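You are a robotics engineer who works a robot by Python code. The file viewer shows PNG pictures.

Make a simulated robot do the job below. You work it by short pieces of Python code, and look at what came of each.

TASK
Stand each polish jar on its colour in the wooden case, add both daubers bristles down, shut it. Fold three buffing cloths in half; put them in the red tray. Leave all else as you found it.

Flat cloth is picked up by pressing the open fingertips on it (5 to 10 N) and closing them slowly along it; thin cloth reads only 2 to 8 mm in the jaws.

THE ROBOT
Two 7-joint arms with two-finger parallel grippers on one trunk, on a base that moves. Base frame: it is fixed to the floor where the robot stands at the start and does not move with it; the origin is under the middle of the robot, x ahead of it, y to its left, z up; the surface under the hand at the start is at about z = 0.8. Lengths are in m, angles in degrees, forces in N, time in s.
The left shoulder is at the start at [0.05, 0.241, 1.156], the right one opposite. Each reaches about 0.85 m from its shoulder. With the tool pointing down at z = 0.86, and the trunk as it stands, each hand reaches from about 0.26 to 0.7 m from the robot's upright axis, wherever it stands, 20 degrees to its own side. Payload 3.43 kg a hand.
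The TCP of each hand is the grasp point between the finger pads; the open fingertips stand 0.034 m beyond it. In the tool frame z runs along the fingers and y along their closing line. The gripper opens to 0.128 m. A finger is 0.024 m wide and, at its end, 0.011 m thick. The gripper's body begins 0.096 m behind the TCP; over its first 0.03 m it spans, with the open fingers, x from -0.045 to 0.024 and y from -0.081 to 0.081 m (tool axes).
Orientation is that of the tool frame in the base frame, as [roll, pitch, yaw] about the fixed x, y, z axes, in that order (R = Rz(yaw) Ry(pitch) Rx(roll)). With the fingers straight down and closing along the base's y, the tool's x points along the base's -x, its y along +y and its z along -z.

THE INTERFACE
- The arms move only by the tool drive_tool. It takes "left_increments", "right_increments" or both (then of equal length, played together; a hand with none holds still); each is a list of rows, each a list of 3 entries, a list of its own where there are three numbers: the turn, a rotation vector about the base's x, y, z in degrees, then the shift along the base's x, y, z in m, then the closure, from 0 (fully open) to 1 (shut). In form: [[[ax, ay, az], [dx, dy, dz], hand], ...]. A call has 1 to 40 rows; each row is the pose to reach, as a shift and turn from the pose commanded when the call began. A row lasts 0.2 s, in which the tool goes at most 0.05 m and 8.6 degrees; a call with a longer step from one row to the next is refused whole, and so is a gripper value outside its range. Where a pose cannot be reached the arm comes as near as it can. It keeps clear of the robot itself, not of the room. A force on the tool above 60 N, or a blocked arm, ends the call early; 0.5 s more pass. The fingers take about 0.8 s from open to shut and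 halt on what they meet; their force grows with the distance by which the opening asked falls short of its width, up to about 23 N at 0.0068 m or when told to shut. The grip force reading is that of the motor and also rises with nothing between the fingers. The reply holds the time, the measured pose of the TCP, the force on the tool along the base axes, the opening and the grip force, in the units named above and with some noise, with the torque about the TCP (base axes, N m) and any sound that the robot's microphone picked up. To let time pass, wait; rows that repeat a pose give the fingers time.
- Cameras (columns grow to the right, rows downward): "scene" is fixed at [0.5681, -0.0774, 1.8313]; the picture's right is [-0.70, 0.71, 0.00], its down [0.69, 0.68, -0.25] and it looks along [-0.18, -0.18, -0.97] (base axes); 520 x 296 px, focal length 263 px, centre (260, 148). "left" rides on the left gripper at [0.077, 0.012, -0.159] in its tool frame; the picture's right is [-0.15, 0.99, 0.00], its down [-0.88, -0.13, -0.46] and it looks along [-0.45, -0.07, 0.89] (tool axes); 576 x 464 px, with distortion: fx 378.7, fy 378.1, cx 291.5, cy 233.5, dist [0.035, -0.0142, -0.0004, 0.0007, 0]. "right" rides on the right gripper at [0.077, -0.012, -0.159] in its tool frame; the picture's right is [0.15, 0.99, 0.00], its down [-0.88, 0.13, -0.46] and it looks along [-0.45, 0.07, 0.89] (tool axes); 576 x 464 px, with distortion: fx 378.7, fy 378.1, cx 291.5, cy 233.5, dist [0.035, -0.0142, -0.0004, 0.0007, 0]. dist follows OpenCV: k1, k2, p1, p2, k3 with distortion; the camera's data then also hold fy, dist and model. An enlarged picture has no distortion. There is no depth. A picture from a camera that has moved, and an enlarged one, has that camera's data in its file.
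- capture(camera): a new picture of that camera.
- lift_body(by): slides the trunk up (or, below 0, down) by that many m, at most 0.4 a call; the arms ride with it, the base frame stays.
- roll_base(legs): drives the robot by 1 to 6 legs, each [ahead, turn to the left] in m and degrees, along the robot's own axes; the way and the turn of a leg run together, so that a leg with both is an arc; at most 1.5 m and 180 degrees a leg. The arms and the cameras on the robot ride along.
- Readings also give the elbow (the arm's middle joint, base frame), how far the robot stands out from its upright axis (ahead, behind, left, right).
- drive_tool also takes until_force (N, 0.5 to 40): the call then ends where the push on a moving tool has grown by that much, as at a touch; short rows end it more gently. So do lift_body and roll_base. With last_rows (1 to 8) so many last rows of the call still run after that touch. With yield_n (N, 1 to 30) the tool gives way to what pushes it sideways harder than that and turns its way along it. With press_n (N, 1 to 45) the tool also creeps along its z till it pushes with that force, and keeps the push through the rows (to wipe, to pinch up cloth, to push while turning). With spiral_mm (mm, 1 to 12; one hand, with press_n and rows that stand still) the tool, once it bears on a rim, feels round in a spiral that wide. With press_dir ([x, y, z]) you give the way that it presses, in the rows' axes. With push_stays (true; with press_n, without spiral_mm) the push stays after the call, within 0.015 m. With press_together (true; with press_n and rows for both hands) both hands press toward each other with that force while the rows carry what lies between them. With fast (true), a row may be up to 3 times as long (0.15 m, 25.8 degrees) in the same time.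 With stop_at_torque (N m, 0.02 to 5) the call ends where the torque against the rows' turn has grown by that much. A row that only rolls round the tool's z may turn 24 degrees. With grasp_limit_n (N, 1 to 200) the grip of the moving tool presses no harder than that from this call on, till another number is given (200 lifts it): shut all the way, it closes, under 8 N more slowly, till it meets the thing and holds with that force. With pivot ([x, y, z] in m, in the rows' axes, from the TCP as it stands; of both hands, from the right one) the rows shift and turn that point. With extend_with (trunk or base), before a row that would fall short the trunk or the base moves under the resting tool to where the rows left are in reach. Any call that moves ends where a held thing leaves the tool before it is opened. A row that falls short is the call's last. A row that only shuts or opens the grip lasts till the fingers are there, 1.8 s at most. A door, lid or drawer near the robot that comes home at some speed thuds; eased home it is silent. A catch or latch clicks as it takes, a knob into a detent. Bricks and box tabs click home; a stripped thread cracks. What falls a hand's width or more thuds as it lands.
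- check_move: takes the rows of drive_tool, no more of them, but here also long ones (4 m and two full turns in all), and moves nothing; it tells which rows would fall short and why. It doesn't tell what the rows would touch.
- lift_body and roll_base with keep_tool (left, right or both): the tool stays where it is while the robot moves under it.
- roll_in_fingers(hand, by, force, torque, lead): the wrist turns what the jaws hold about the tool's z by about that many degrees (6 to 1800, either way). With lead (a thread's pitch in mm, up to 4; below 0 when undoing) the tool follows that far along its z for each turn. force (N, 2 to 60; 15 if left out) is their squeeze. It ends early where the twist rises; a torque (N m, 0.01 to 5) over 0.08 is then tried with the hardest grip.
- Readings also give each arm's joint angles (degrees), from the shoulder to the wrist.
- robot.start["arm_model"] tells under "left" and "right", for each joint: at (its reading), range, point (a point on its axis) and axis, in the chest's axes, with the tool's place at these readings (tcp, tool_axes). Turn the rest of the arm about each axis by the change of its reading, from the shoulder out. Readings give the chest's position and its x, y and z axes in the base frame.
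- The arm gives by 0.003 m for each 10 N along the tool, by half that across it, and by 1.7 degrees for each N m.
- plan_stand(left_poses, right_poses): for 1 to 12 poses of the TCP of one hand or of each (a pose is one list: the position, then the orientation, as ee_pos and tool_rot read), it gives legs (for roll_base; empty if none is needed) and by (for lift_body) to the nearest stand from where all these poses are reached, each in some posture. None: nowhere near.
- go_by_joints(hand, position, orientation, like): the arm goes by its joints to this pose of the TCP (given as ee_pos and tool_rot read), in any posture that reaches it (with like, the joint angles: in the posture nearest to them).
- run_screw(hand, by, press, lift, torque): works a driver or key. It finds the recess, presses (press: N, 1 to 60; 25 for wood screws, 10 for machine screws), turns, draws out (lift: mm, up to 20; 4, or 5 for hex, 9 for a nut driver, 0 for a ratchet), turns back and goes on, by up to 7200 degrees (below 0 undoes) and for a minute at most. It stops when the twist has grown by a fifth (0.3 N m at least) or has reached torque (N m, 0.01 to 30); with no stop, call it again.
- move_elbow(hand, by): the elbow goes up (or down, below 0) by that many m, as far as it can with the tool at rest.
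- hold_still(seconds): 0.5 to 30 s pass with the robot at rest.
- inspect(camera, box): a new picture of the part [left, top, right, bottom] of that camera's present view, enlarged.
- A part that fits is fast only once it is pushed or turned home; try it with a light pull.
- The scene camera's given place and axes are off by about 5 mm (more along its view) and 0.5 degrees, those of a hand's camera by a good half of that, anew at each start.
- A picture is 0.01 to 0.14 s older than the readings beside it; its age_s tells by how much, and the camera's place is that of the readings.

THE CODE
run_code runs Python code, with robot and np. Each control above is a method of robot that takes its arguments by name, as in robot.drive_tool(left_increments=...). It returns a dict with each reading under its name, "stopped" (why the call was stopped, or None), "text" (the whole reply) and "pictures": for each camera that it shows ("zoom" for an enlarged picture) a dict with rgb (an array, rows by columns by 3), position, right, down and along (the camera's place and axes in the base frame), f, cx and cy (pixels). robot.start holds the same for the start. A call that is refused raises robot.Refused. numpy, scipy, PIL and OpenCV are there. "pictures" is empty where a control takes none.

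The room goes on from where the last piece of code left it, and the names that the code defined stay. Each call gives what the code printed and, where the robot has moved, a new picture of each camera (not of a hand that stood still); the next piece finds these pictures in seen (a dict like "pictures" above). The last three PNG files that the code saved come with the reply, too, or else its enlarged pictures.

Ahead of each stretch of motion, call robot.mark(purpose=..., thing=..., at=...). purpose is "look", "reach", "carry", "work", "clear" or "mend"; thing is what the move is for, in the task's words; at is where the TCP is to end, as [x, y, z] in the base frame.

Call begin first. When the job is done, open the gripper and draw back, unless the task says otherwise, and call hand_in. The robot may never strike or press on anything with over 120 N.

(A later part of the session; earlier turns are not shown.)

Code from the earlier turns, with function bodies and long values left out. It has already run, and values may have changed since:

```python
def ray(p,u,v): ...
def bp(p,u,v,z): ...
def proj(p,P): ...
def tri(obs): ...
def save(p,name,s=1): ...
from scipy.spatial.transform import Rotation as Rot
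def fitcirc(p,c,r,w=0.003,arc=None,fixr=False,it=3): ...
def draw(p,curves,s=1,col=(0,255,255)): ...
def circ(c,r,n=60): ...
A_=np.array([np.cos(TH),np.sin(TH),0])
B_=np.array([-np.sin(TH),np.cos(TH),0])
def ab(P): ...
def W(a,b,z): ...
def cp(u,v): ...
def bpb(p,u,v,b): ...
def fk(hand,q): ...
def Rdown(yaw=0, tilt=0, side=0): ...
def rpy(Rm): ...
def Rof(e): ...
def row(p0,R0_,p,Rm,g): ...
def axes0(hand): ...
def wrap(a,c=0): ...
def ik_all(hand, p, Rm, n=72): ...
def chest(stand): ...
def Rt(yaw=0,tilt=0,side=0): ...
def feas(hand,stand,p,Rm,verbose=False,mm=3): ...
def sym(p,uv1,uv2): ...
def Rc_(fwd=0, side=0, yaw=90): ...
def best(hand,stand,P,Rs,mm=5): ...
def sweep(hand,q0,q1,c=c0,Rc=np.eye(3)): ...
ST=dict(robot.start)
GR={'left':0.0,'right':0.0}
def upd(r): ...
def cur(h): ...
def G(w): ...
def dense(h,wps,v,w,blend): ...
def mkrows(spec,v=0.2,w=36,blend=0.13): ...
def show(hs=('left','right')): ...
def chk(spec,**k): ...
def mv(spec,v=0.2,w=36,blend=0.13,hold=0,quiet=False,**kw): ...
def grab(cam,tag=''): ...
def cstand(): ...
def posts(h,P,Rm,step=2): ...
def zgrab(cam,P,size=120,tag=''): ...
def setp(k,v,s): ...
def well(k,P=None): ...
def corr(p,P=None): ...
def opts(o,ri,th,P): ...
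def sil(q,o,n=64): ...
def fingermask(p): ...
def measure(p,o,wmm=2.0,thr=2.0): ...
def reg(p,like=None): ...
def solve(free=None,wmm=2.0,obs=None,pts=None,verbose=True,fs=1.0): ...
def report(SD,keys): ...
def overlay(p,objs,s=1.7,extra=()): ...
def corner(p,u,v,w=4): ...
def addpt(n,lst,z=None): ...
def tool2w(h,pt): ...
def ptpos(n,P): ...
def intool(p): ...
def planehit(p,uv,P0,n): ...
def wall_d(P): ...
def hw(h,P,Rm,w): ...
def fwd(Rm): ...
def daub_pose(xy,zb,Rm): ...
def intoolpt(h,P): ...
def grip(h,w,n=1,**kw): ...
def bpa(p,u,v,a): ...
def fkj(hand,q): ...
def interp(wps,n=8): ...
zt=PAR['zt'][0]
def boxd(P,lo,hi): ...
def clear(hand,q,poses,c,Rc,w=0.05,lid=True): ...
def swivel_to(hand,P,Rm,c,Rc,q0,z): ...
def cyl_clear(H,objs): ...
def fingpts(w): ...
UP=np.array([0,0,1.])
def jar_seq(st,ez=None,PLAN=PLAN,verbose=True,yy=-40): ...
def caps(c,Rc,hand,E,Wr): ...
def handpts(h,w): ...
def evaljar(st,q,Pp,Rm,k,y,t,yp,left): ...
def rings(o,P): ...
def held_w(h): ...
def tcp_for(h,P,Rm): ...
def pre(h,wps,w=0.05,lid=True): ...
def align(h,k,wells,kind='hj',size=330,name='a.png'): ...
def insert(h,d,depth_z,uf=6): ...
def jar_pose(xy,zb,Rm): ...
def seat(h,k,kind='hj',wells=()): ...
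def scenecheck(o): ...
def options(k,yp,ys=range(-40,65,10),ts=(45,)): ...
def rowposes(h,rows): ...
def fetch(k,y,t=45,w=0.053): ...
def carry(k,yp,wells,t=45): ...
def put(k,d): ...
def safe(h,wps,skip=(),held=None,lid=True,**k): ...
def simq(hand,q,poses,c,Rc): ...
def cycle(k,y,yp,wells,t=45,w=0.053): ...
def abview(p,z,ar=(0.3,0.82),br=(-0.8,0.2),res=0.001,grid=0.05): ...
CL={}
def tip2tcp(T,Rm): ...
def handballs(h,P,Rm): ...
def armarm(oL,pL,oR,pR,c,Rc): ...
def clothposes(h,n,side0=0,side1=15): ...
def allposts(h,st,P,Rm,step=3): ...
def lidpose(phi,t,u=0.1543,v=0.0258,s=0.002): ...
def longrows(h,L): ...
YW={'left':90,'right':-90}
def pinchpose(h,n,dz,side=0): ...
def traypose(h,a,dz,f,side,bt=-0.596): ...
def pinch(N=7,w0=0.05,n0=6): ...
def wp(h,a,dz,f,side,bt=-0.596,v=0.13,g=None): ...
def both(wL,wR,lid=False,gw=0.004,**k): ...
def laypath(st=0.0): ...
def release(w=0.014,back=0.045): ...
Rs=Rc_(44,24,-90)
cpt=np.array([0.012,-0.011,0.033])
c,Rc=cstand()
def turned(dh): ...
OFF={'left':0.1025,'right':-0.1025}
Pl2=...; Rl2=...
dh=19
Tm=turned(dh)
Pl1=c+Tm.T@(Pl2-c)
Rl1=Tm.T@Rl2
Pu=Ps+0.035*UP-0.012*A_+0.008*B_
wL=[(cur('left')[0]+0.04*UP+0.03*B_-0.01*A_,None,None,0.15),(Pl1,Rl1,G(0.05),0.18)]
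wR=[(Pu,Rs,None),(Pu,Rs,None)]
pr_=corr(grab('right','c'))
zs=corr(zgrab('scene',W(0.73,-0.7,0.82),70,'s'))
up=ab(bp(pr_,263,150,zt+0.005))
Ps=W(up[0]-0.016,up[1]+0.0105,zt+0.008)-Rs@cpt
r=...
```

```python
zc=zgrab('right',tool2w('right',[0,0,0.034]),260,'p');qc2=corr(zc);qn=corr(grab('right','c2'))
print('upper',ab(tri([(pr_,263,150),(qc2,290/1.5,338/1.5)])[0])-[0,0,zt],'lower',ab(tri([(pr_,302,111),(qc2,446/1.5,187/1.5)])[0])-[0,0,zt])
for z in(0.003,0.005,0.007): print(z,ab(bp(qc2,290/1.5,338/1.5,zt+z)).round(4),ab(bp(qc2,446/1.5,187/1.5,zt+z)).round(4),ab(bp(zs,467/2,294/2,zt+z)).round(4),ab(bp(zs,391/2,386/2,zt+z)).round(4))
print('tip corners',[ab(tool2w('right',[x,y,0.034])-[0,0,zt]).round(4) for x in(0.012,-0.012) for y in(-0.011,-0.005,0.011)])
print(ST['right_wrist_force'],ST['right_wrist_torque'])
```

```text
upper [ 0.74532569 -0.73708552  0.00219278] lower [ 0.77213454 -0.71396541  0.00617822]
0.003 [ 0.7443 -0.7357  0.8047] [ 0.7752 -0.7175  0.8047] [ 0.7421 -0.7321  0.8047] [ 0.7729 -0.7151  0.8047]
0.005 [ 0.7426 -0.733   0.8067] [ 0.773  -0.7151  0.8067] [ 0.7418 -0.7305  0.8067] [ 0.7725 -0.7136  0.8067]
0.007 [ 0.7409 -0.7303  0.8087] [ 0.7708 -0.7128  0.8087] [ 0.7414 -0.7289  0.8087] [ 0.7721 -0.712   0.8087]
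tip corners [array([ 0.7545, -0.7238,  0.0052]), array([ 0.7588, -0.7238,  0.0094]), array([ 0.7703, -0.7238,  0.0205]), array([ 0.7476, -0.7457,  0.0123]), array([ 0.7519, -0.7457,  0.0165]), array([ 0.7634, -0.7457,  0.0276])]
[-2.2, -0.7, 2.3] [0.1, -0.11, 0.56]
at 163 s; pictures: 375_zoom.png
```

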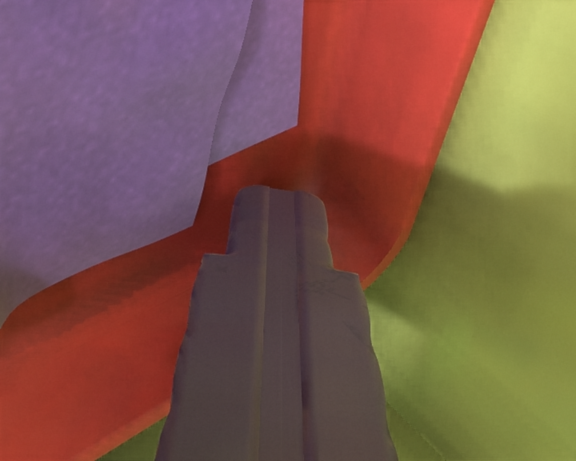

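```python
p,Rm=cur('right');Ps=W(0.7255,-0.7185,zt+0.0065)-Rs@cpt
r=mv({'right':[(p+0.009*UP+0.004*B_,None,None,0.05),(Ps+0.008*UP,Rs,None,0.06),(Ps,Rs,None,0.04)]})
rows=[[[0,0,0],[0,0,0],1.0]]*5+[[[0,0,0],[float(x) for x in 0.026*A_*(i+1)/7],1.0] for i in range(7)]
r=upd(robot.drive_tool(right_increments=rows,press_n=5,press_dir=[0,0,-1]));show(('right',))
print('tip',ab(tool2w('right',cpt)-[0,0,zt]).round(4))
save(zgrab('scene',W(0.73,-0.7,0.82),70,'s'),'a.png',2);save(zgrab('right',tool2w('right',[0,0,0.034]),260,'p'),'b.png',1.5)
```

```text
t 164.7 stopped None base [0.1054, -0.1049, -26.4] chest z 1.1581
  right ab [ 0.7082 -0.7171  0.8417] rot [133.6, 16.7, 57.5] F [-0.6, 2.5, 0.5] w 0.0 18.1 q [69.4, 53.0, -86.3, 59.7, -133.8, 34.2, -58.5] elb [ 0.27 -0.58  1.09] wall 0.10
  >> ["right joints allow a turn about the tool's z of: [270.0, -150.0]"]
t 167.5 stopped None base [0.1054, -0.1049, -26.4] chest z 1.1582
  right ab [ 0.7343 -0.7169  0.8383] rot [133.4, 16.7, 57.4] F [-2.4, 2.4, 5.2] w 0.0 18.5 q [70.1, 46.5, -86.2, 49.5, -129.5, 32.1, -64.2] elb [ 0.3  -0.57  1.08] wall 0.13
tip [ 0.7508 -0.7192  0.0037]
at 168 s; pictures: scene, right, a.png, b.png
```

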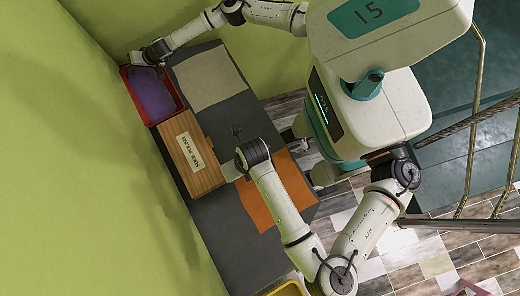

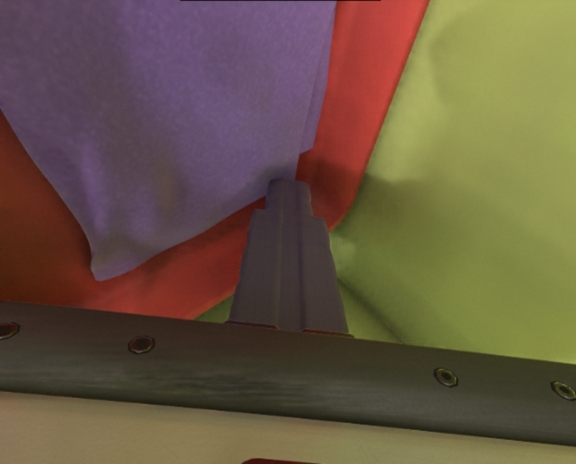

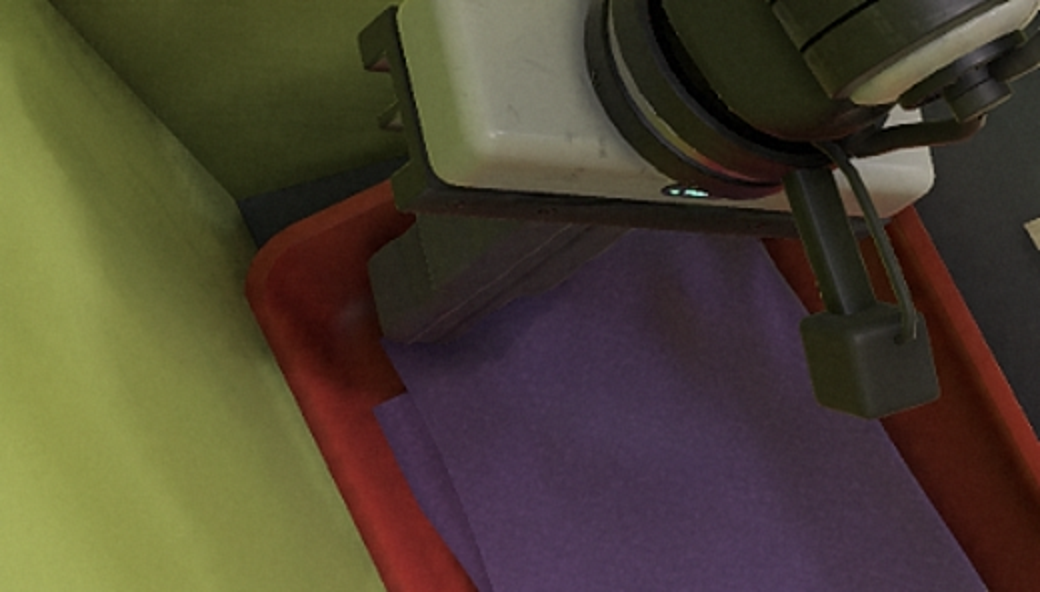

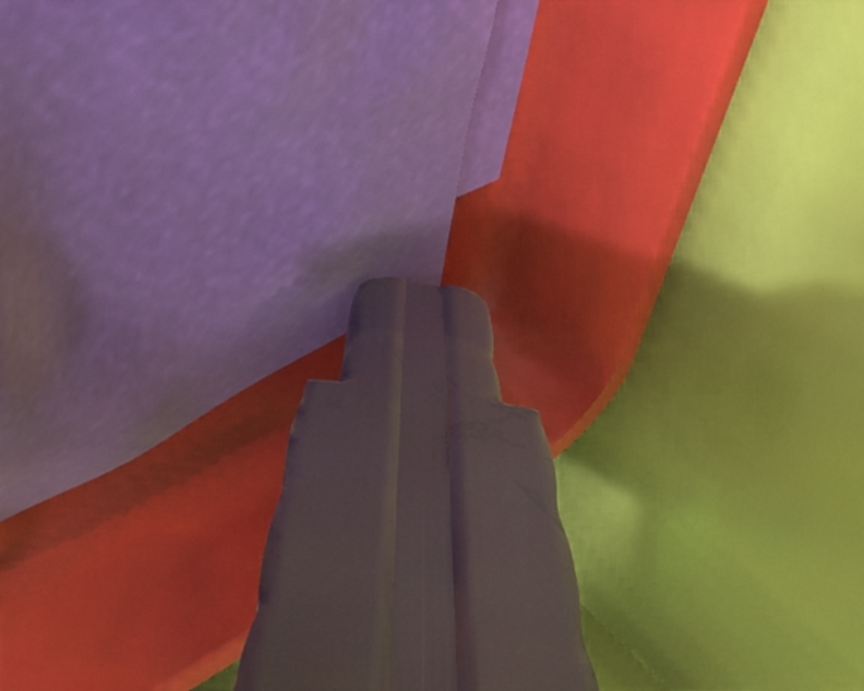

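```python
AM_={'left':0.470,'right':0.4595}
def clothcheck(n):
    z=corr(zgrab('scene',W(0.47,CL[n][1],0.8),170,'s'));im=abview(z,zt+0.002,(0.3,0.64),(CL[n][1]-0.17,CL[n][1]+0.17),0.0005,0.05);return im
save(clothcheck('orange'),'c.png')
pr,Rr=cur('right');pl,Rl=cur('left');PR,RRp=pinchpose('right','orange',0.005);PL,RLp=pinchpose('left','orange',0.005)
Rm1=Rc_(25,8,-90);Rm2=Rc_(10,0,-90);PLhi=pinchpose('left','orange',0.15)[0]
wR=[(pr+0.05*UP+0.012*B_-0.005*A_,None,None,0.1),(tip2tcp(W(0.72,-0.5,zt+0.11),Rm1),Rm1,G(0.05),0.22),(tip2tcp(W(0.63,-0.29,zt+0.11),Rm2),Rm2,None,0.22),(PR+0.05*UP,RRp,None,0.2),(PR,RRp,None,0.08)]
wL=[(pl,None,None),(pl+0.5*(PLhi-pl),None,G(0.05)),(PLhi,RLp,None),(PL+0.05*UP,RLp,None),(PL,RLp,None,0.08)]
if both(wL,wR,gw=0.03):
    robot.mark(purpose='reach',thing='orange buffing cloth',at=[float(x) for x in PR])
    r=mv({'left':wL,'right':wR});print((cur('left')[0]-PL).round(4),(cur('right')[0]-PR).round(4))
    zs=zgrab('scene',W(0.70,-0.6,0.82),120,'s');save(abview(corr(zs),zt+0.006,(0.58,0.82),(-0.8,-0.4),0.0004,0.02),'b.png')
```

```text
L {'shelf': 0.054, 'lid': 9.0, 'back': 0.176, 'side': 0.552, 'table': 0.227, 'lim': 6.08, 'err': 0.0} [  91.   62. -110.  135. -104.   76.   -5.] [0.43 0.39 1.15]
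R {'shelf': 0.231, 'lid': 9.0, 'back': 0.016, 'side': 0.048, 'table': 0.151, 'lim': 20.826, 'err': 0.0} [  76.    9.  -92.  106. -105.   90.   -4.] [ 0.42 -0.4   1.08]
armarm 0.002 rows 24 every row is in reach
R elbow wall [0.12, 0.11, 0.11, 0.12, 0.14, 0.16, 0.19, 0.21, 0.24, 0.28, 0.31, 0.31] hand [0.042, 0.053, 0.11, 0.18, 0.251, 0.319, 0.386, 0.44, 0.487, 0.535, 0.559, 0.56]
t 172.7 stopped None base [0.1054, -0.1049, -26.4] chest z 1.1588
  left ab [0.4704 0.1004 0.8405] rot [179.9, -0.1, -105.7] F [-2.3, -1.7, 0.2] w 0.049 0.0 q [89.4, 62.7, -109.0, 135.2, -104.2, 76.6, -5.1] elb [0.43 0.39 1.15] wall 1.09
  right ab [ 0.4591 -0.1038  0.8387] rot [-179.9, 0.2, 74.4] F [0.5, -1.4, 0.4] w 0.0506 0.1 q [75.4, 8.8, -91.8, 105.3, -104.9, 90.1, -4.1] elb [ 0.42 -0.4   1.08] wall 0.31
  >> ["left joints allow a turn about the tool's z of: [170.0, -180.0]", "right joints allow a turn about the tool's z of: [190.0, -170.0]"]
[ 0.0003 -0.0002 -0.0002] [-0.0002  0.0007 -0.002 ]
at 173 s; pictures: scene, right, left, c.png, b.png
```

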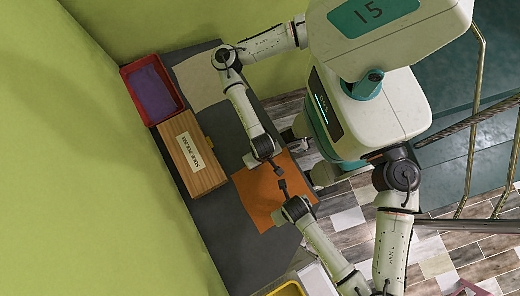

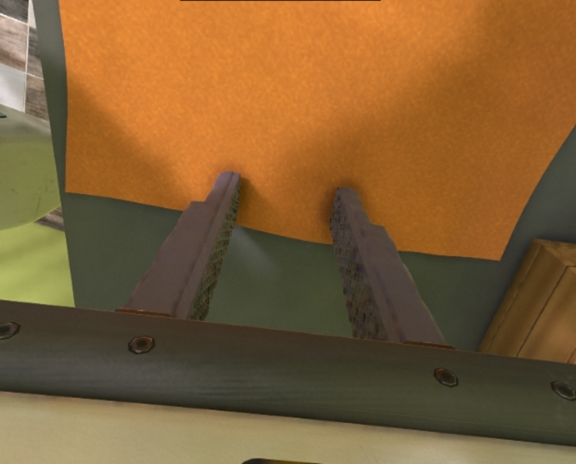

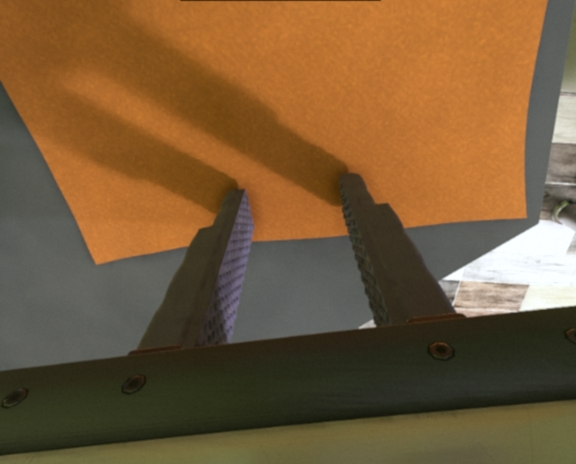

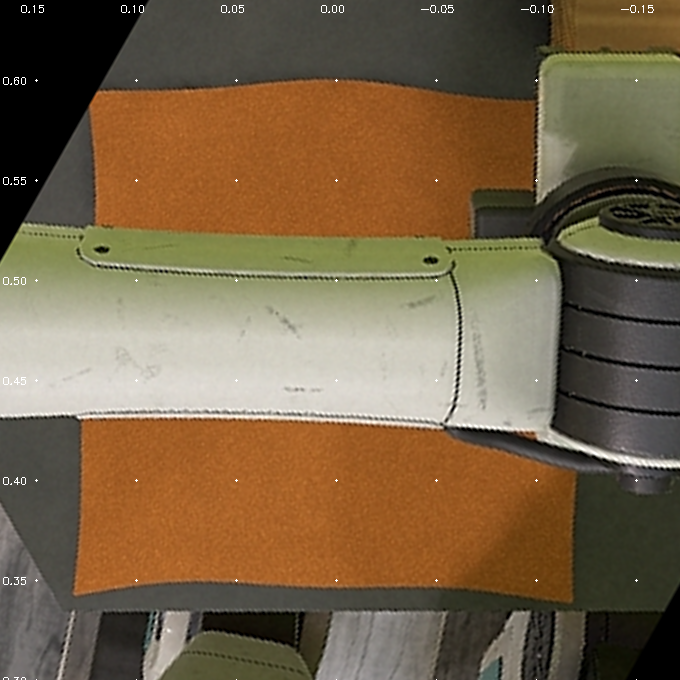

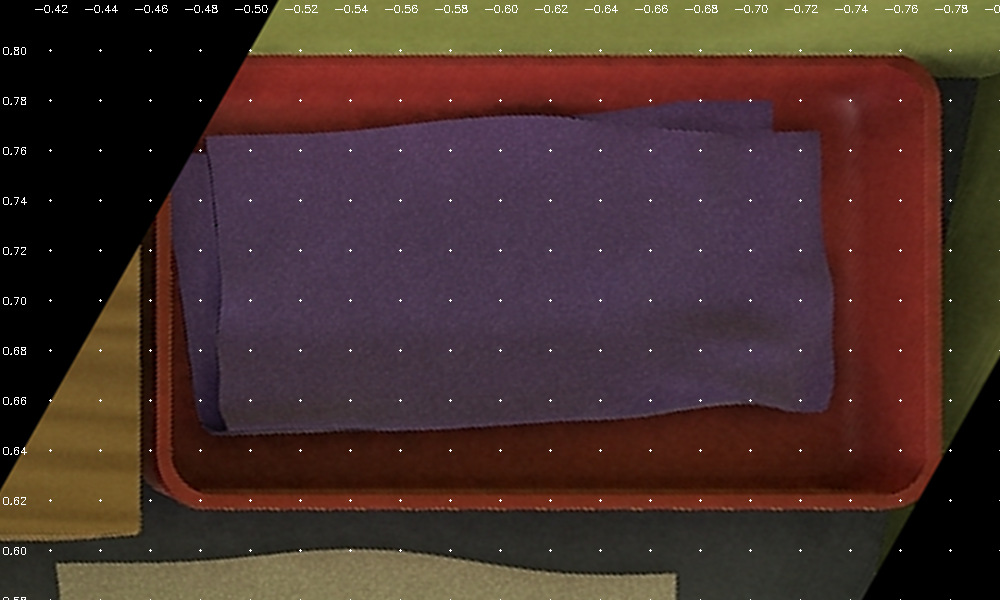

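```python
def pinch(N=7,w0=0.05,n0=5):
    ws=[w0]*n0+[0.044,0.038,0.032,0.026,0.020,0.014,0.0,0.0]
    rows=[[[0,0,0],[0,0,0],G(w)] for w in ws]
    r=upd(robot.drive_tool(left_increments=rows,right_increments=rows,press_n=N));GR['left']=GR['right']=1.0;show();return r
robot.mark(purpose='work',thing='orange buffing cloth',at=[float(x) for x in pinchpose('right','orange',0.17)[0]])
r=pinch()
pl_=grab('left','pinch');pr_=grab('right','pinch')
save(np.hstack([pl_['rgb'],pr_['rgb']]),'a.png')
if all(0.0012<ST[h+'_grip_width']<0.009 for h in('left','right')):
    wl={h:[(*pinchpose(h,'orange',0.17),None,0.09)] for h in('left','right')}
    if both(wl['left'],wl['right']): r=mv(wl)
```

```text
t 183.1 stopped None base [0.1054, -0.1049, -26.4] chest z 1.1588
  left ab [0.4688 0.0995 0.8358] rot [-180.0, 0.1, -105.8] F [-4.0, -1.8, 7.0] w 0.0049 4.8 q [88.4, 62.2, -109.0, 135.0, -105.2, 76.4, -4.7] elb [0.43 0.39 1.15] wall 1.08
  right ab [ 0.4599 -0.1036  0.8356] rot [179.9, 0.1, 74.3] F [0.3, 0.5, 7.0] w 0.0065 10.1 q [75.1, 8.8, -92.1, 104.9, -105.4, 89.7, -4.2] elb [ 0.42 -0.4   1.08] wall 0.31
L {'shelf': 0.057, 'lid': 9.0, 'back': 0.242, 'side': 0.697, 'table': 0.228, 'lim': 6.078, 'err': 0.0} [110.  64. -93. 135. -73.  95.  -8.] [0.41 0.39 1.21]
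R {'shelf': 0.23, 'lid': 9.0, 'back': 0.252, 'side': 0.254, 'table': 0.218, 'lim': 14.854, 'err': 0.0} [ 94.   8. -79. 105. -83. 100.  -2.] [ 0.43 -0.4   1.19]
armarm -0.001 rows 12 every row is in reach
R elbow wall [0.31, 0.31, 0.31, 0.31, 0.31, 0.31] hand [0.561, 0.561, 0.56, 0.56, 0.56, 0.56]
t 186.0 stopped None base [0.1054, -0.1049, -26.4] chest z 1.1586
  left ab [0.4716 0.1004 1.0037] rot [-180.0, 0.0, -105.8] F [-2.4, -2.0, -0.6] w 0.0023 23.2 q [109.7, 63.9, -92.5, 135.1, -73.0, 94.6, -7.7] elb [0.41 0.39 1.21] wall 1.09
  right ab [ 0.4594 -0.1046  1.0026] rot [-179.8, 0.1, 74.4] F [2.4, 2.1, -2.6] w 0.0025 23.4 q [96.3, 8.3, -81.1, 105.4, -81.1, 97.8, -2.5] elb [ 0.43 -0.4   1.2 ] wall 0.31
  >> ["left joints allow a turn about the tool's z of: [160.0, -180.0]", "right joints allow a turn about the tool's z of: [210.0, -170.0]"]
at 186 s; pictures: scene, right, left, a.png
```

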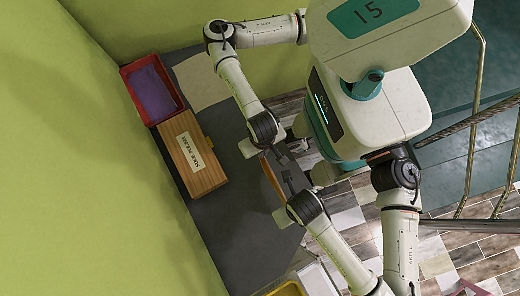

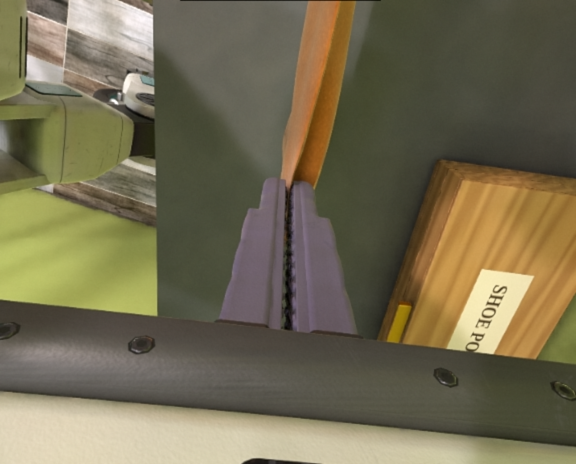

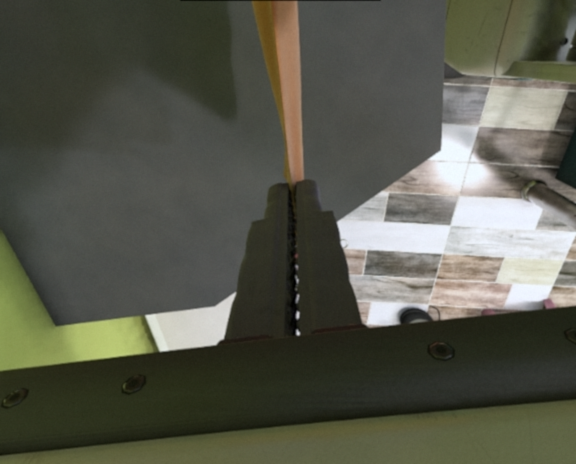

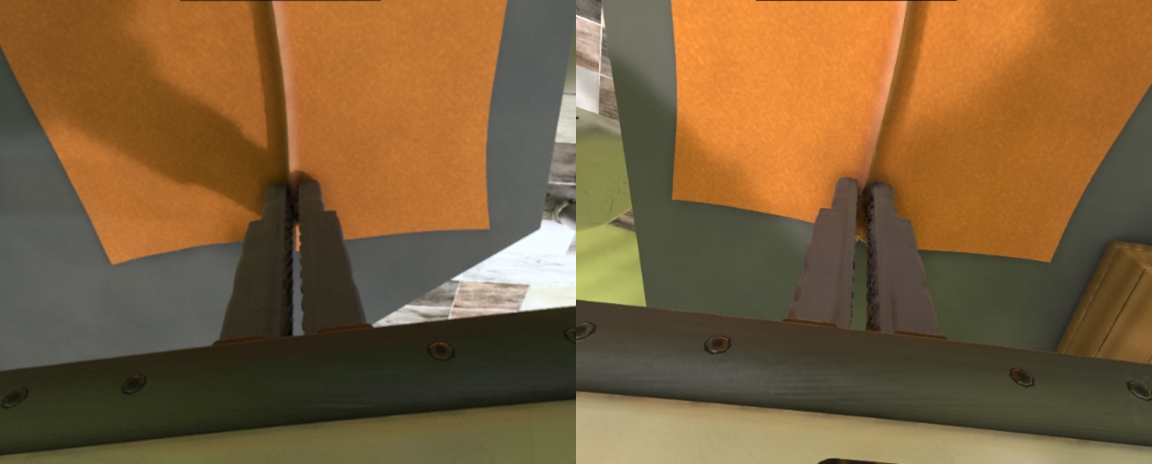

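```python
c,Rc=cstand();dh=-18.8
mid=(0.535,0.185,10,4,-0.15,0.15)
w1={h:[wp(h,*mid)] for h in('left','right')}
ok=both(w1['left'],w1['right'])
path2=[(0.60,0.185,22,14,-0.45,0.15),(0.665,0.17,38,22,-0.575,0.14),(0.72,0.155,47,24,-0.596,0.1),(0.762,0.138,52,24,-0.596,0.07)]
for h in('left','right'):
    P,Rm=w1[h][0][:2];q=clear(h,ST[h+'_joint angles'],interp([cur(h),(P,Rm)]),c,Rc,0.004,False)[0][-1][0]
    ms=[clear(h,q,[(c+turned(s*dh)@(P-c),turned(s*dh)@Rm)],c,turned(s*dh)@Rc,0.004,False)[1] for s in np.linspace(0,1,6)]
    print(h,'turn',[(m['shelf'],m['side']) for m in ms])
    P2=c+turned(dh)@(P-c);o,m=clear(h,q,interp([(P2,turned(dh)@Rm)]+[wp(h,*x)[:2] for x in path2],4),c,turned(dh)@Rc,0.004,False);print('  ',ab(P2).round(3),m,[round(float(wall_d(x[1])[0]),2) for x in o[1::2]])
```

```text
L {'shelf': 0.054, 'lid': 9.0, 'back': 0.199, 'side': 0.575, 'table': 0.313, 'lim': 9.665, 'err': 0.0} [109.  36. -92. 120. -82.  87.   5.] [0.49 0.27 1.25]
R {'shelf': 0.245, 'lid': 9.0, 'back': 0.21, 'side': 0.138, 'table': 0.318, 'lim': 15.267, 'err': 0.0} [ 98.  31. -81. 113. -89. 100. -19.] [ 0.37 -0.51  1.2 ]
armarm 0.002 rows 7 every row is in reach
R elbow wall [0.3, 0.26, 0.22, 0.19] hand [0.551, 0.508, 0.461, 0.433]
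left turn [(0.054, 0.575), (0.047, 0.552), (0.044, 0.529), (0.045, 0.507), (0.055, 0.482), (0.071, 0.458)]
   [ 0.517 -0.177  1.02 ] {'shelf': 0.089, 'lid': 9.0, 'back': 0.018, 'side': 0.23, 'table': 0.242, 'lim': 14.812, 'err': 0.0} [0.81, 0.74, 0.7, 0.65, 0.65, 0.64, 0.64, 0.63]
right turn [(0.359, 0.138), (0.383, 0.117), (0.407, 0.098), (0.43, 0.081), (0.452, 0.066), (0.473, 0.053)]
   [ 0.441 -0.368  1.02 ] {'shelf': 0.505, 'lid': 9.0, 'back': 0.028, 'side': 0.035, 'table': 0.242, 'lim': 17.648, 'err': 0.0} [0.1, 0.1, 0.09, 0.09, 0.1, 0.12, 0.13, 0.16]
at 188 s; pictures: scene
```

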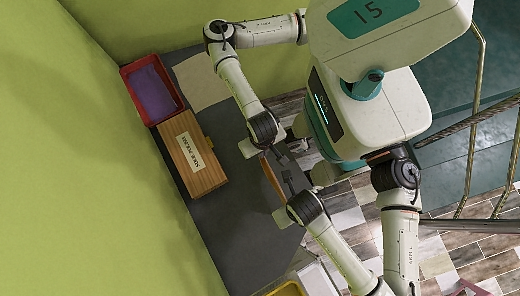

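```python
robot.mark(purpose='carry',thing='orange buffing cloth',at=[float(x) for x in traypose('right',0.664,0.03,40,24)[0]])
r=mv(w1)
if not r['stopped']:
    r=upd(robot.roll_base(legs=[[0.0,dh]]));show()
    wL=[wp('left',*x) for x in path2];wR=[wp('right',*x) for x in path2]
    if not r['stopped'] and both(wL,wR,blend=0.2):
        r=mv({'left':wL,'right':wR},blend=0.2)
        zs=zgrab('scene',W(0.75,-0.6,0.86),120,'s');save(abview(corr(zs),0.833,(0.58,0.86),(-0.85,-0.4),0.0005,0.02),'a.png')
```

```text
t 189.8 stopped None base [0.1054, -0.1049, -26.4] chest z 1.1584
  left ab [ 0.5302 -0.0446  1.02  ] rot [-170.1, -4.5, -106.3] F [-2.3, -1.8, -1.1] w 0.0023 22.6 q [108.9, 36.3, -91.7, 120.3, -82.3, 86.8, 4.5] elb [0.49 0.27 1.24] wall 0.99
  right ab [ 0.5193 -0.2503  1.0199] rot [170.3, 3.7, 73.8] F [0.1, 3.4, 0.8] w 0.0025 22.7 q [97.9, 31.3, -81.0, 112.8, -89.1, 99.9, -19.3] elb [ 0.37 -0.51  1.2 ] wall 0.19
  >> ["left joints allow a turn about the tool's z of: [170.0, -170.0]", "right joints allow a turn about the tool's z of: [190.0, -150.0]"]
t 191.5 stopped None base [0.1035, -0.1068, -45.4] chest z 1.1584
  left ab [ 0.5169 -0.1769  1.0196] rot [-169.9, -4.2, -125.2] F [-3.1, -2.5, -1.1] w 0.0023 22.8 q [108.9, 36.1, -91.7, 120.4, -82.5, 87.0, 4.7] elb [0.59 0.14 1.24] wall 0.87
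  right ab [ 0.4408 -0.368   1.0196] rot [170.3, 3.8, 54.9] F [0.7, 2.7, 0.3] w 0.0025 22.9 q [97.9, 31.2, -81.0, 112.7, -89.1, 99.9, -19.3] elb [ 0.22 -0.57  1.2 ] wall 0.11
L {'shelf': 0.073, 'lid': 9.0, 'back': 0.018, 'side': 0.232, 'table': 0.242, 'lim': 14.903, 'err': 0.0} [  88.   -8. -103.   48. -138.   55.    6.] [ 0.52 -0.09  1.15]
R {'shelf': 0.479, 'lid': 9.0, 'back': 0.028, 'side': 0.035, 'table': 0.242, 'lim': 15.375, 'err': 0.0} [  82.   20.  -86.   42. -128.   36.  -69.] [ 0.27 -0.53  1.12]
armarm 0.004 rows 21 every row is in reach
R elbow wall [0.11, 0.1, 0.1, 0.1, 0.1, 0.09, 0.09, 0.1, 0.12, 0.14, 0.16] hand [0.303, 0.277, 0.242, 0.203, 0.164, 0.125, 0.088, 0.07, 0.067, 0.07, 0.073]
t 196.4 stopped None base [0.1035, -0.1068, -45.4] chest z 1.1576
  left ab [ 0.7383 -0.4807  0.9593] rot [-125.7, -14.6, -125.3] F [-2.5, -6.2, -0.5] w 0.0023 23.2 q [92.4, -9.2, -111.9, 47.6, -130.3, 52.1, 9.5] elb [ 0.52 -0.1   1.16] wall 0.63
  right ab [ 0.7275 -0.6843  0.9591] rot [125.6, 14.7, 55.1] F [0.5, 2.3, 1.7] w 0.0025 23.1 q [81.6, 19.9, -84.4, 41.8, -128.3, 36.3, -69.4] elb [ 0.26 -0.53  1.12] wall 0.15
  >> ["left joints allow a turn about the tool's z of: [190.0, -180.0]", "right joints allow a turn about the tool's z of: [260.0, -110.0]"]
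at 196 s; pictures: scene, right, left, a.png
```

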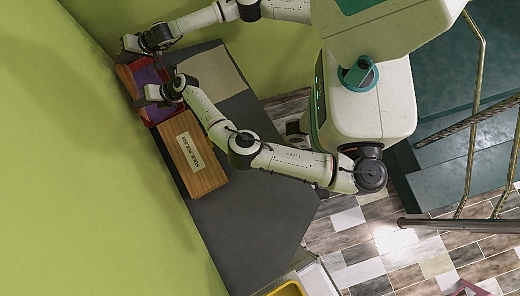

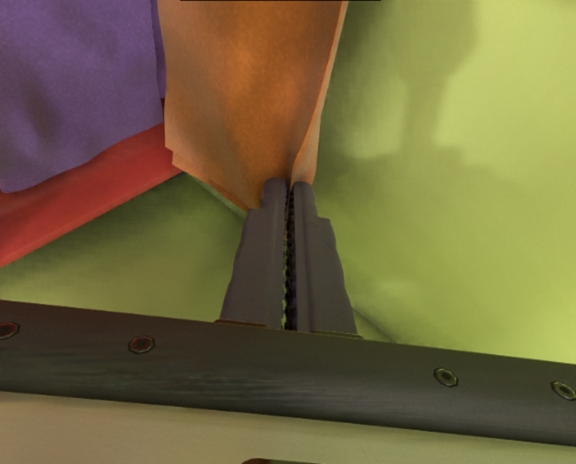

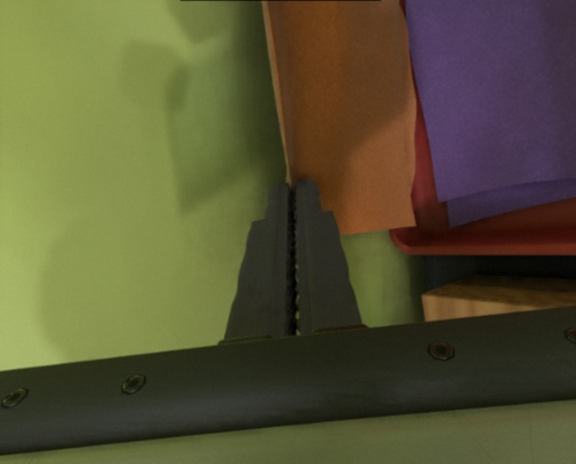

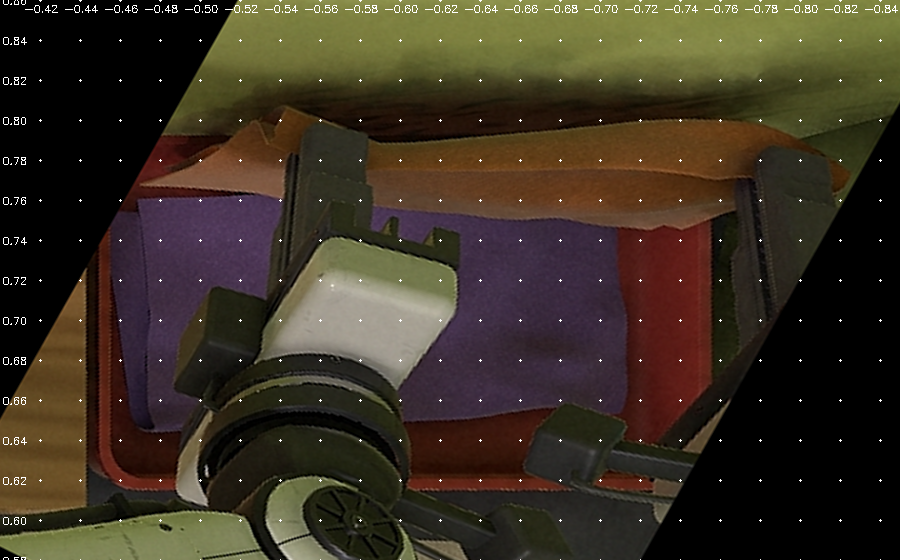

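```python
def traypose(h,a,dz,f,side,bt=-0.596):
    Rm=Rc_(f,side,YW[h]);return tip2tcp(W(a+(0.0 if h=='left' else 0.002),bt+OFF[h],zt+dz),Rm),Rm
def laypath(st=0.0,bt=-0.594): return [(0.762,0.108+st,52,24,bt,0.06),(0.737,0.097+st,50,24,bt,0.06),(0.707,0.072+st,46,24,bt,0.06),(0.682,0.046+st,42,24,bt,0.06),(0.663,0.026+st,40,24,bt,0.05)]
wL=[wp('left',*x) for x in laypath(0.003)];wR=[wp('right',*x) for x in laypath(0.003)]
if both(wL,wR):
    r=mv({'left':wL,'right':wR})
    zs=zgrab('scene',W(0.70,-0.6,0.82),120,'s');save(zs,'a.png',2);save(abview(corr(zs),zt+0.009,(0.58,0.82),(-0.8,-0.4),0.0004,0.02),'b.png')
```

```text
L {'shelf': 0.193, 'lid': 9.0, 'back': 0.019, 'side': 0.224, 'table': 0.17, 'lim': 14.808, 'err': 0.0} [  76.   -8.  -97.   56. -144.   61.   13.] [ 0.51 -0.09  1.08]
R {'shelf': 0.667, 'lid': 9.0, 'back': 0.021, 'side': 0.057, 'table': 0.17, 'lim': 31.108, 'err': 0.0} [  75.   30.  -89.   58. -133.   43.  -64.] [ 0.21 -0.56  1.09]
armarm 0.035 rows 15 every row is in reach
R elbow wall [0.16, 0.17, 0.16, 0.14, 0.13, 0.12, 0.12, 0.11] hand [0.073, 0.076, 0.073, 0.069, 0.065, 0.062, 0.059, 0.057]
t 200.8 stopped None base [0.1035, -0.1068, -45.4] chest z 1.1576
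  left ab [ 0.6439 -0.4774  0.8536] rot [-137.1, -17.9, -121.7] F [-2.4, -6.6, 0.2] w 0.0023 23.2 q [84.4, -10.4, -112.1, 56.0, -132.3, 55.5, 21.1] elb [ 0.51 -0.1   1.12] wall 0.62
  right ab [ 0.6456 -0.6819  0.8541] rot [137.1, 17.9, 58.3] F [0.0, 4.8, 0.6] w 0.0025 22.8 q [74.9, 30.6, -88.8, 58.3, -133.0, 42.6, -63.4] elb [ 0.21 -0.56  1.09] wall 0.11
  >> ["left joints allow a turn about the tool's z of: [130.0, -170.0]", "right joints allow a turn about the tool's z of: [260.0, -130.0]"]
at 201 s; pictures: scene, right, left, a.png, b.png
```

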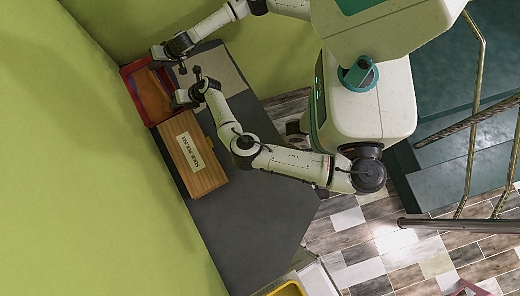

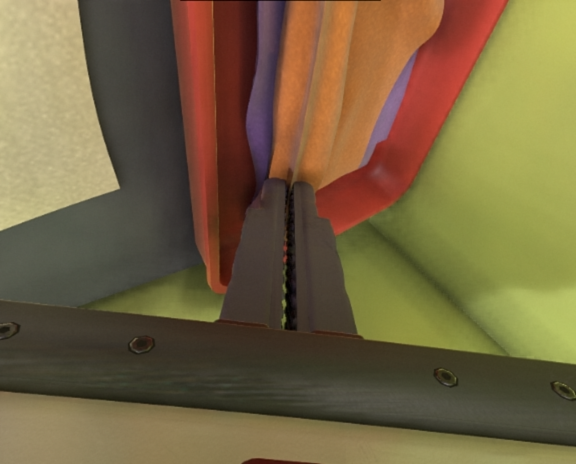

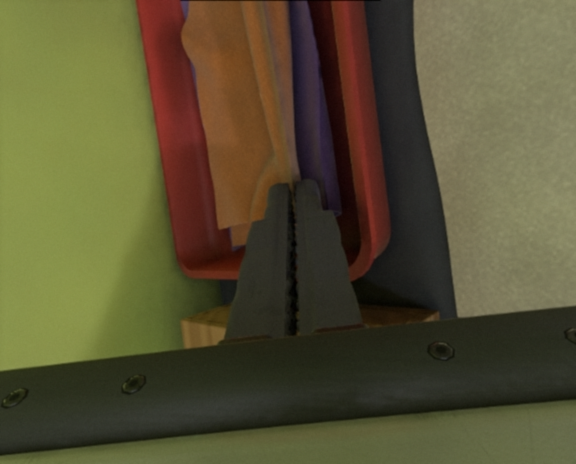

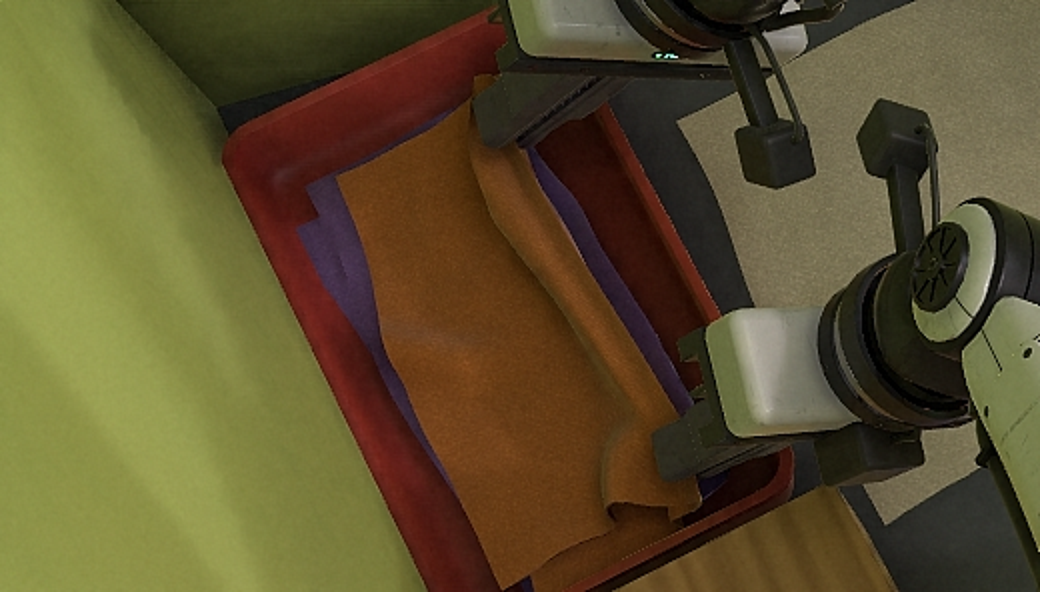

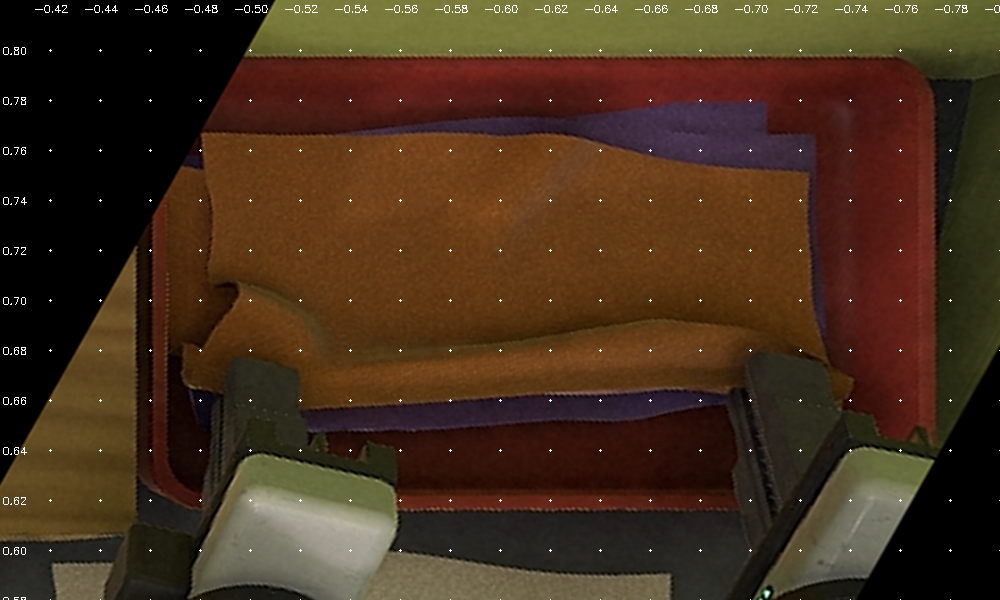

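```python
save(zgrab('right',W(0.74,-0.66,0.815),220,'p'),'a.png',1.7)
save(zgrab('left',W(0.74,-0.56,0.815),260,'p'),'b.png',1.7)
z=zgrab('scene',W(0.74,-0.65,0.815),55,'s');im=z['rgb'].astype(float);im=np.clip((im-im.mean((0,1))*0.45)*2.2,0,255).astype(np.uint8);save(im,'c.png',2)
```

```text
at 201 s; pictures: a.png, b.png, c.png
```

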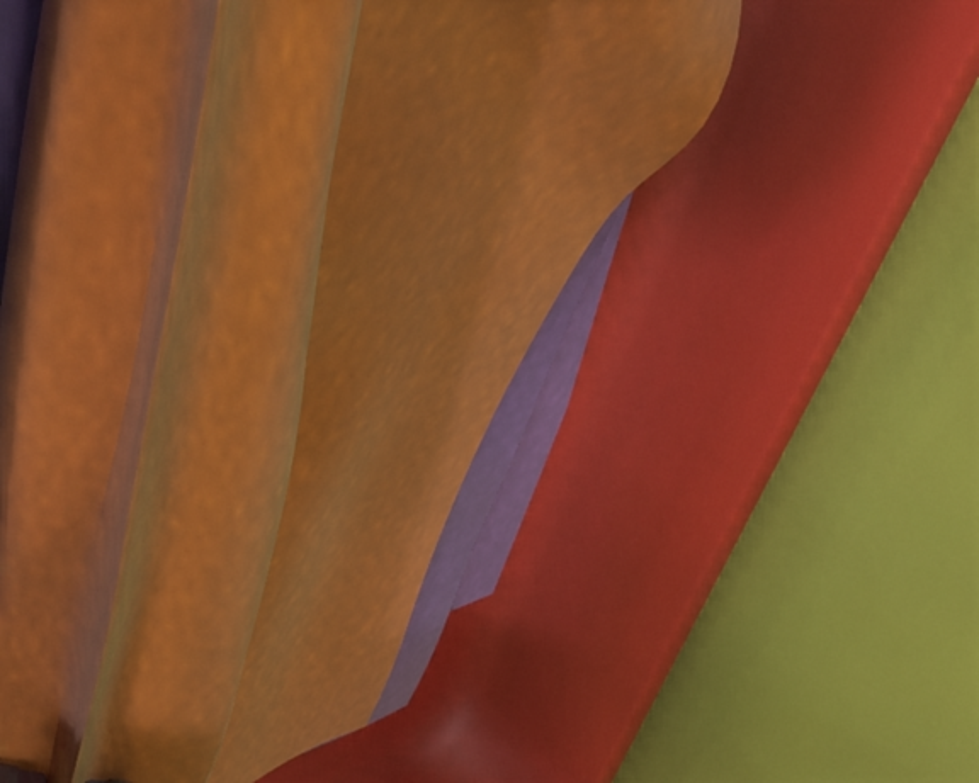

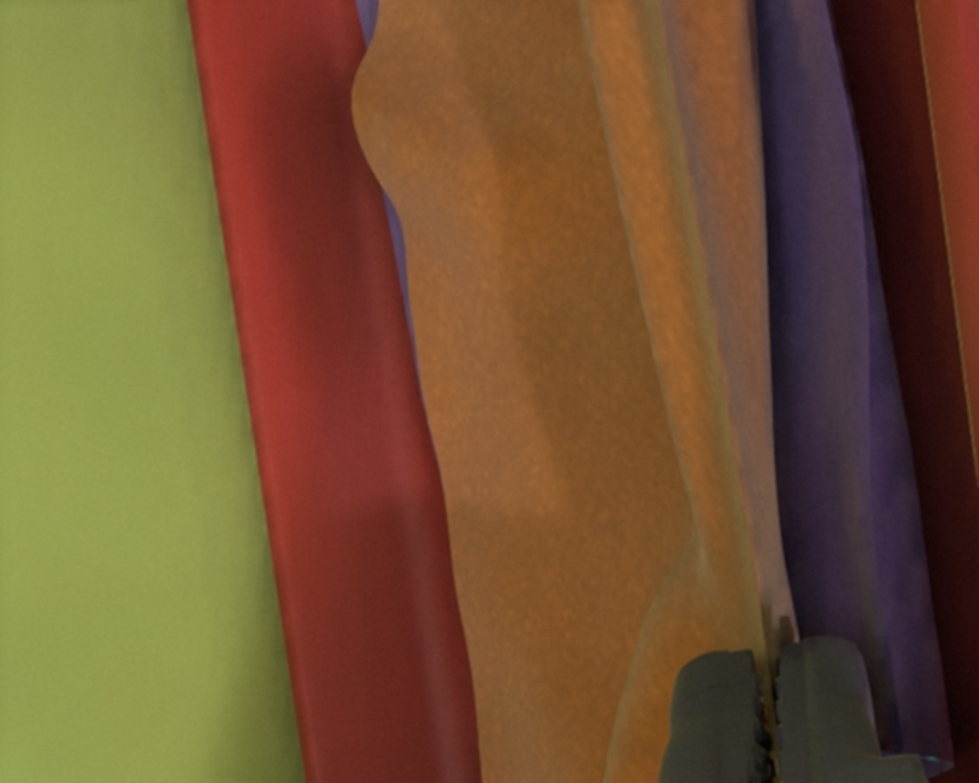

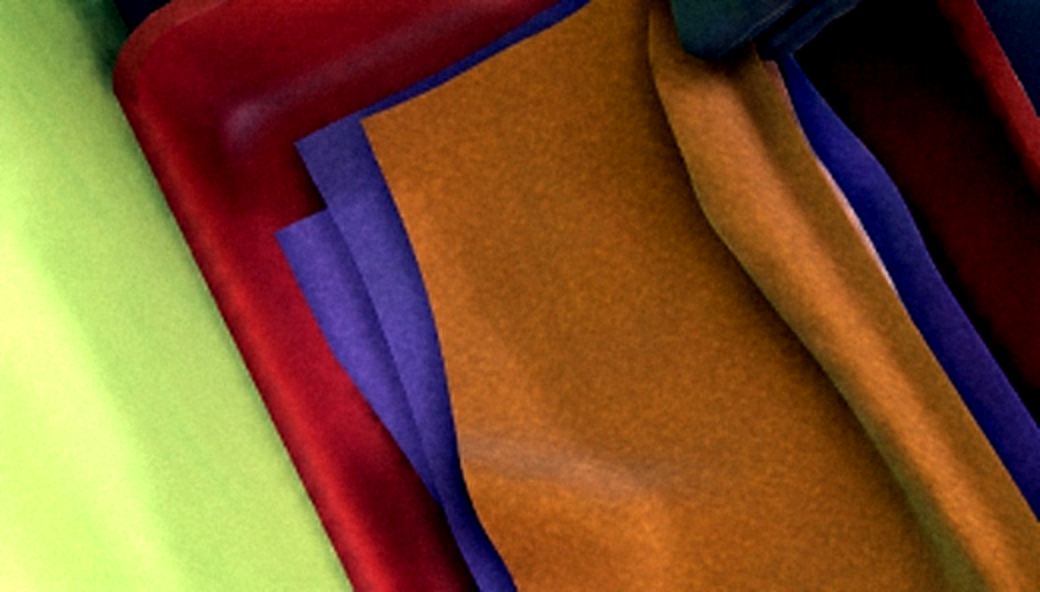

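```python
pk=[(0.672,0.055,43,24,-0.594,0.07),(0.697,0.09,48,24,-0.594,0.07)]
wL=[wp('left',*x) for x in pk];wR=[wp('right',*x) for x in pk]
robot.mark(purpose='look',thing='orange buffing cloth',at=[float(x) for x in wR[-1][0]])
r=mv({'left':wL,'right':wR})
pl_=grab('left','pk');pr_=grab('right','pk')
save(zgrab('right',W(0.73,-0.68,0.815),260,'p'),'a.png',1.5);save(zgrab('left',W(0.73,-0.55,0.815),300,'p'),'b.png',1.5)
save(zgrab('scene',W(0.72,-0.6,0.82),110,'s'),'c.png',2)
```

```text
t 202.6 stopped None base [0.1035, -0.1068, -45.4] chest z 1.159
  left ab [ 0.6739 -0.4783  0.9126] rot [-129.4, -15.9, -124.1] F [-4.2, -6.2, -0.7] w 0.0023 23.0 q [90.5, -9.6, -113.8, 58.0, -133.7, 57.4, 21.1] elb [ 0.52 -0.1   1.15] wall 0.63
  right ab [ 0.6761 -0.6826  0.9124] rot [129.9, 15.7, 56.1] F [-2.6, 3.9, 0.0] w 0.0025 23.0 q [77.7, 29.7, -86.3, 57.7, -134.4, 40.5, -61.4] elb [ 0.22 -0.56  1.1 ] wall 0.11
  >> ["left joints allow a turn about the tool's z of: [130.0, -170.0]", "right joints allow a turn about the tool's z of: [260.0, -140.0]"]
at 203 s; pictures: scene, right, left, a.png, b.png, c.png
```

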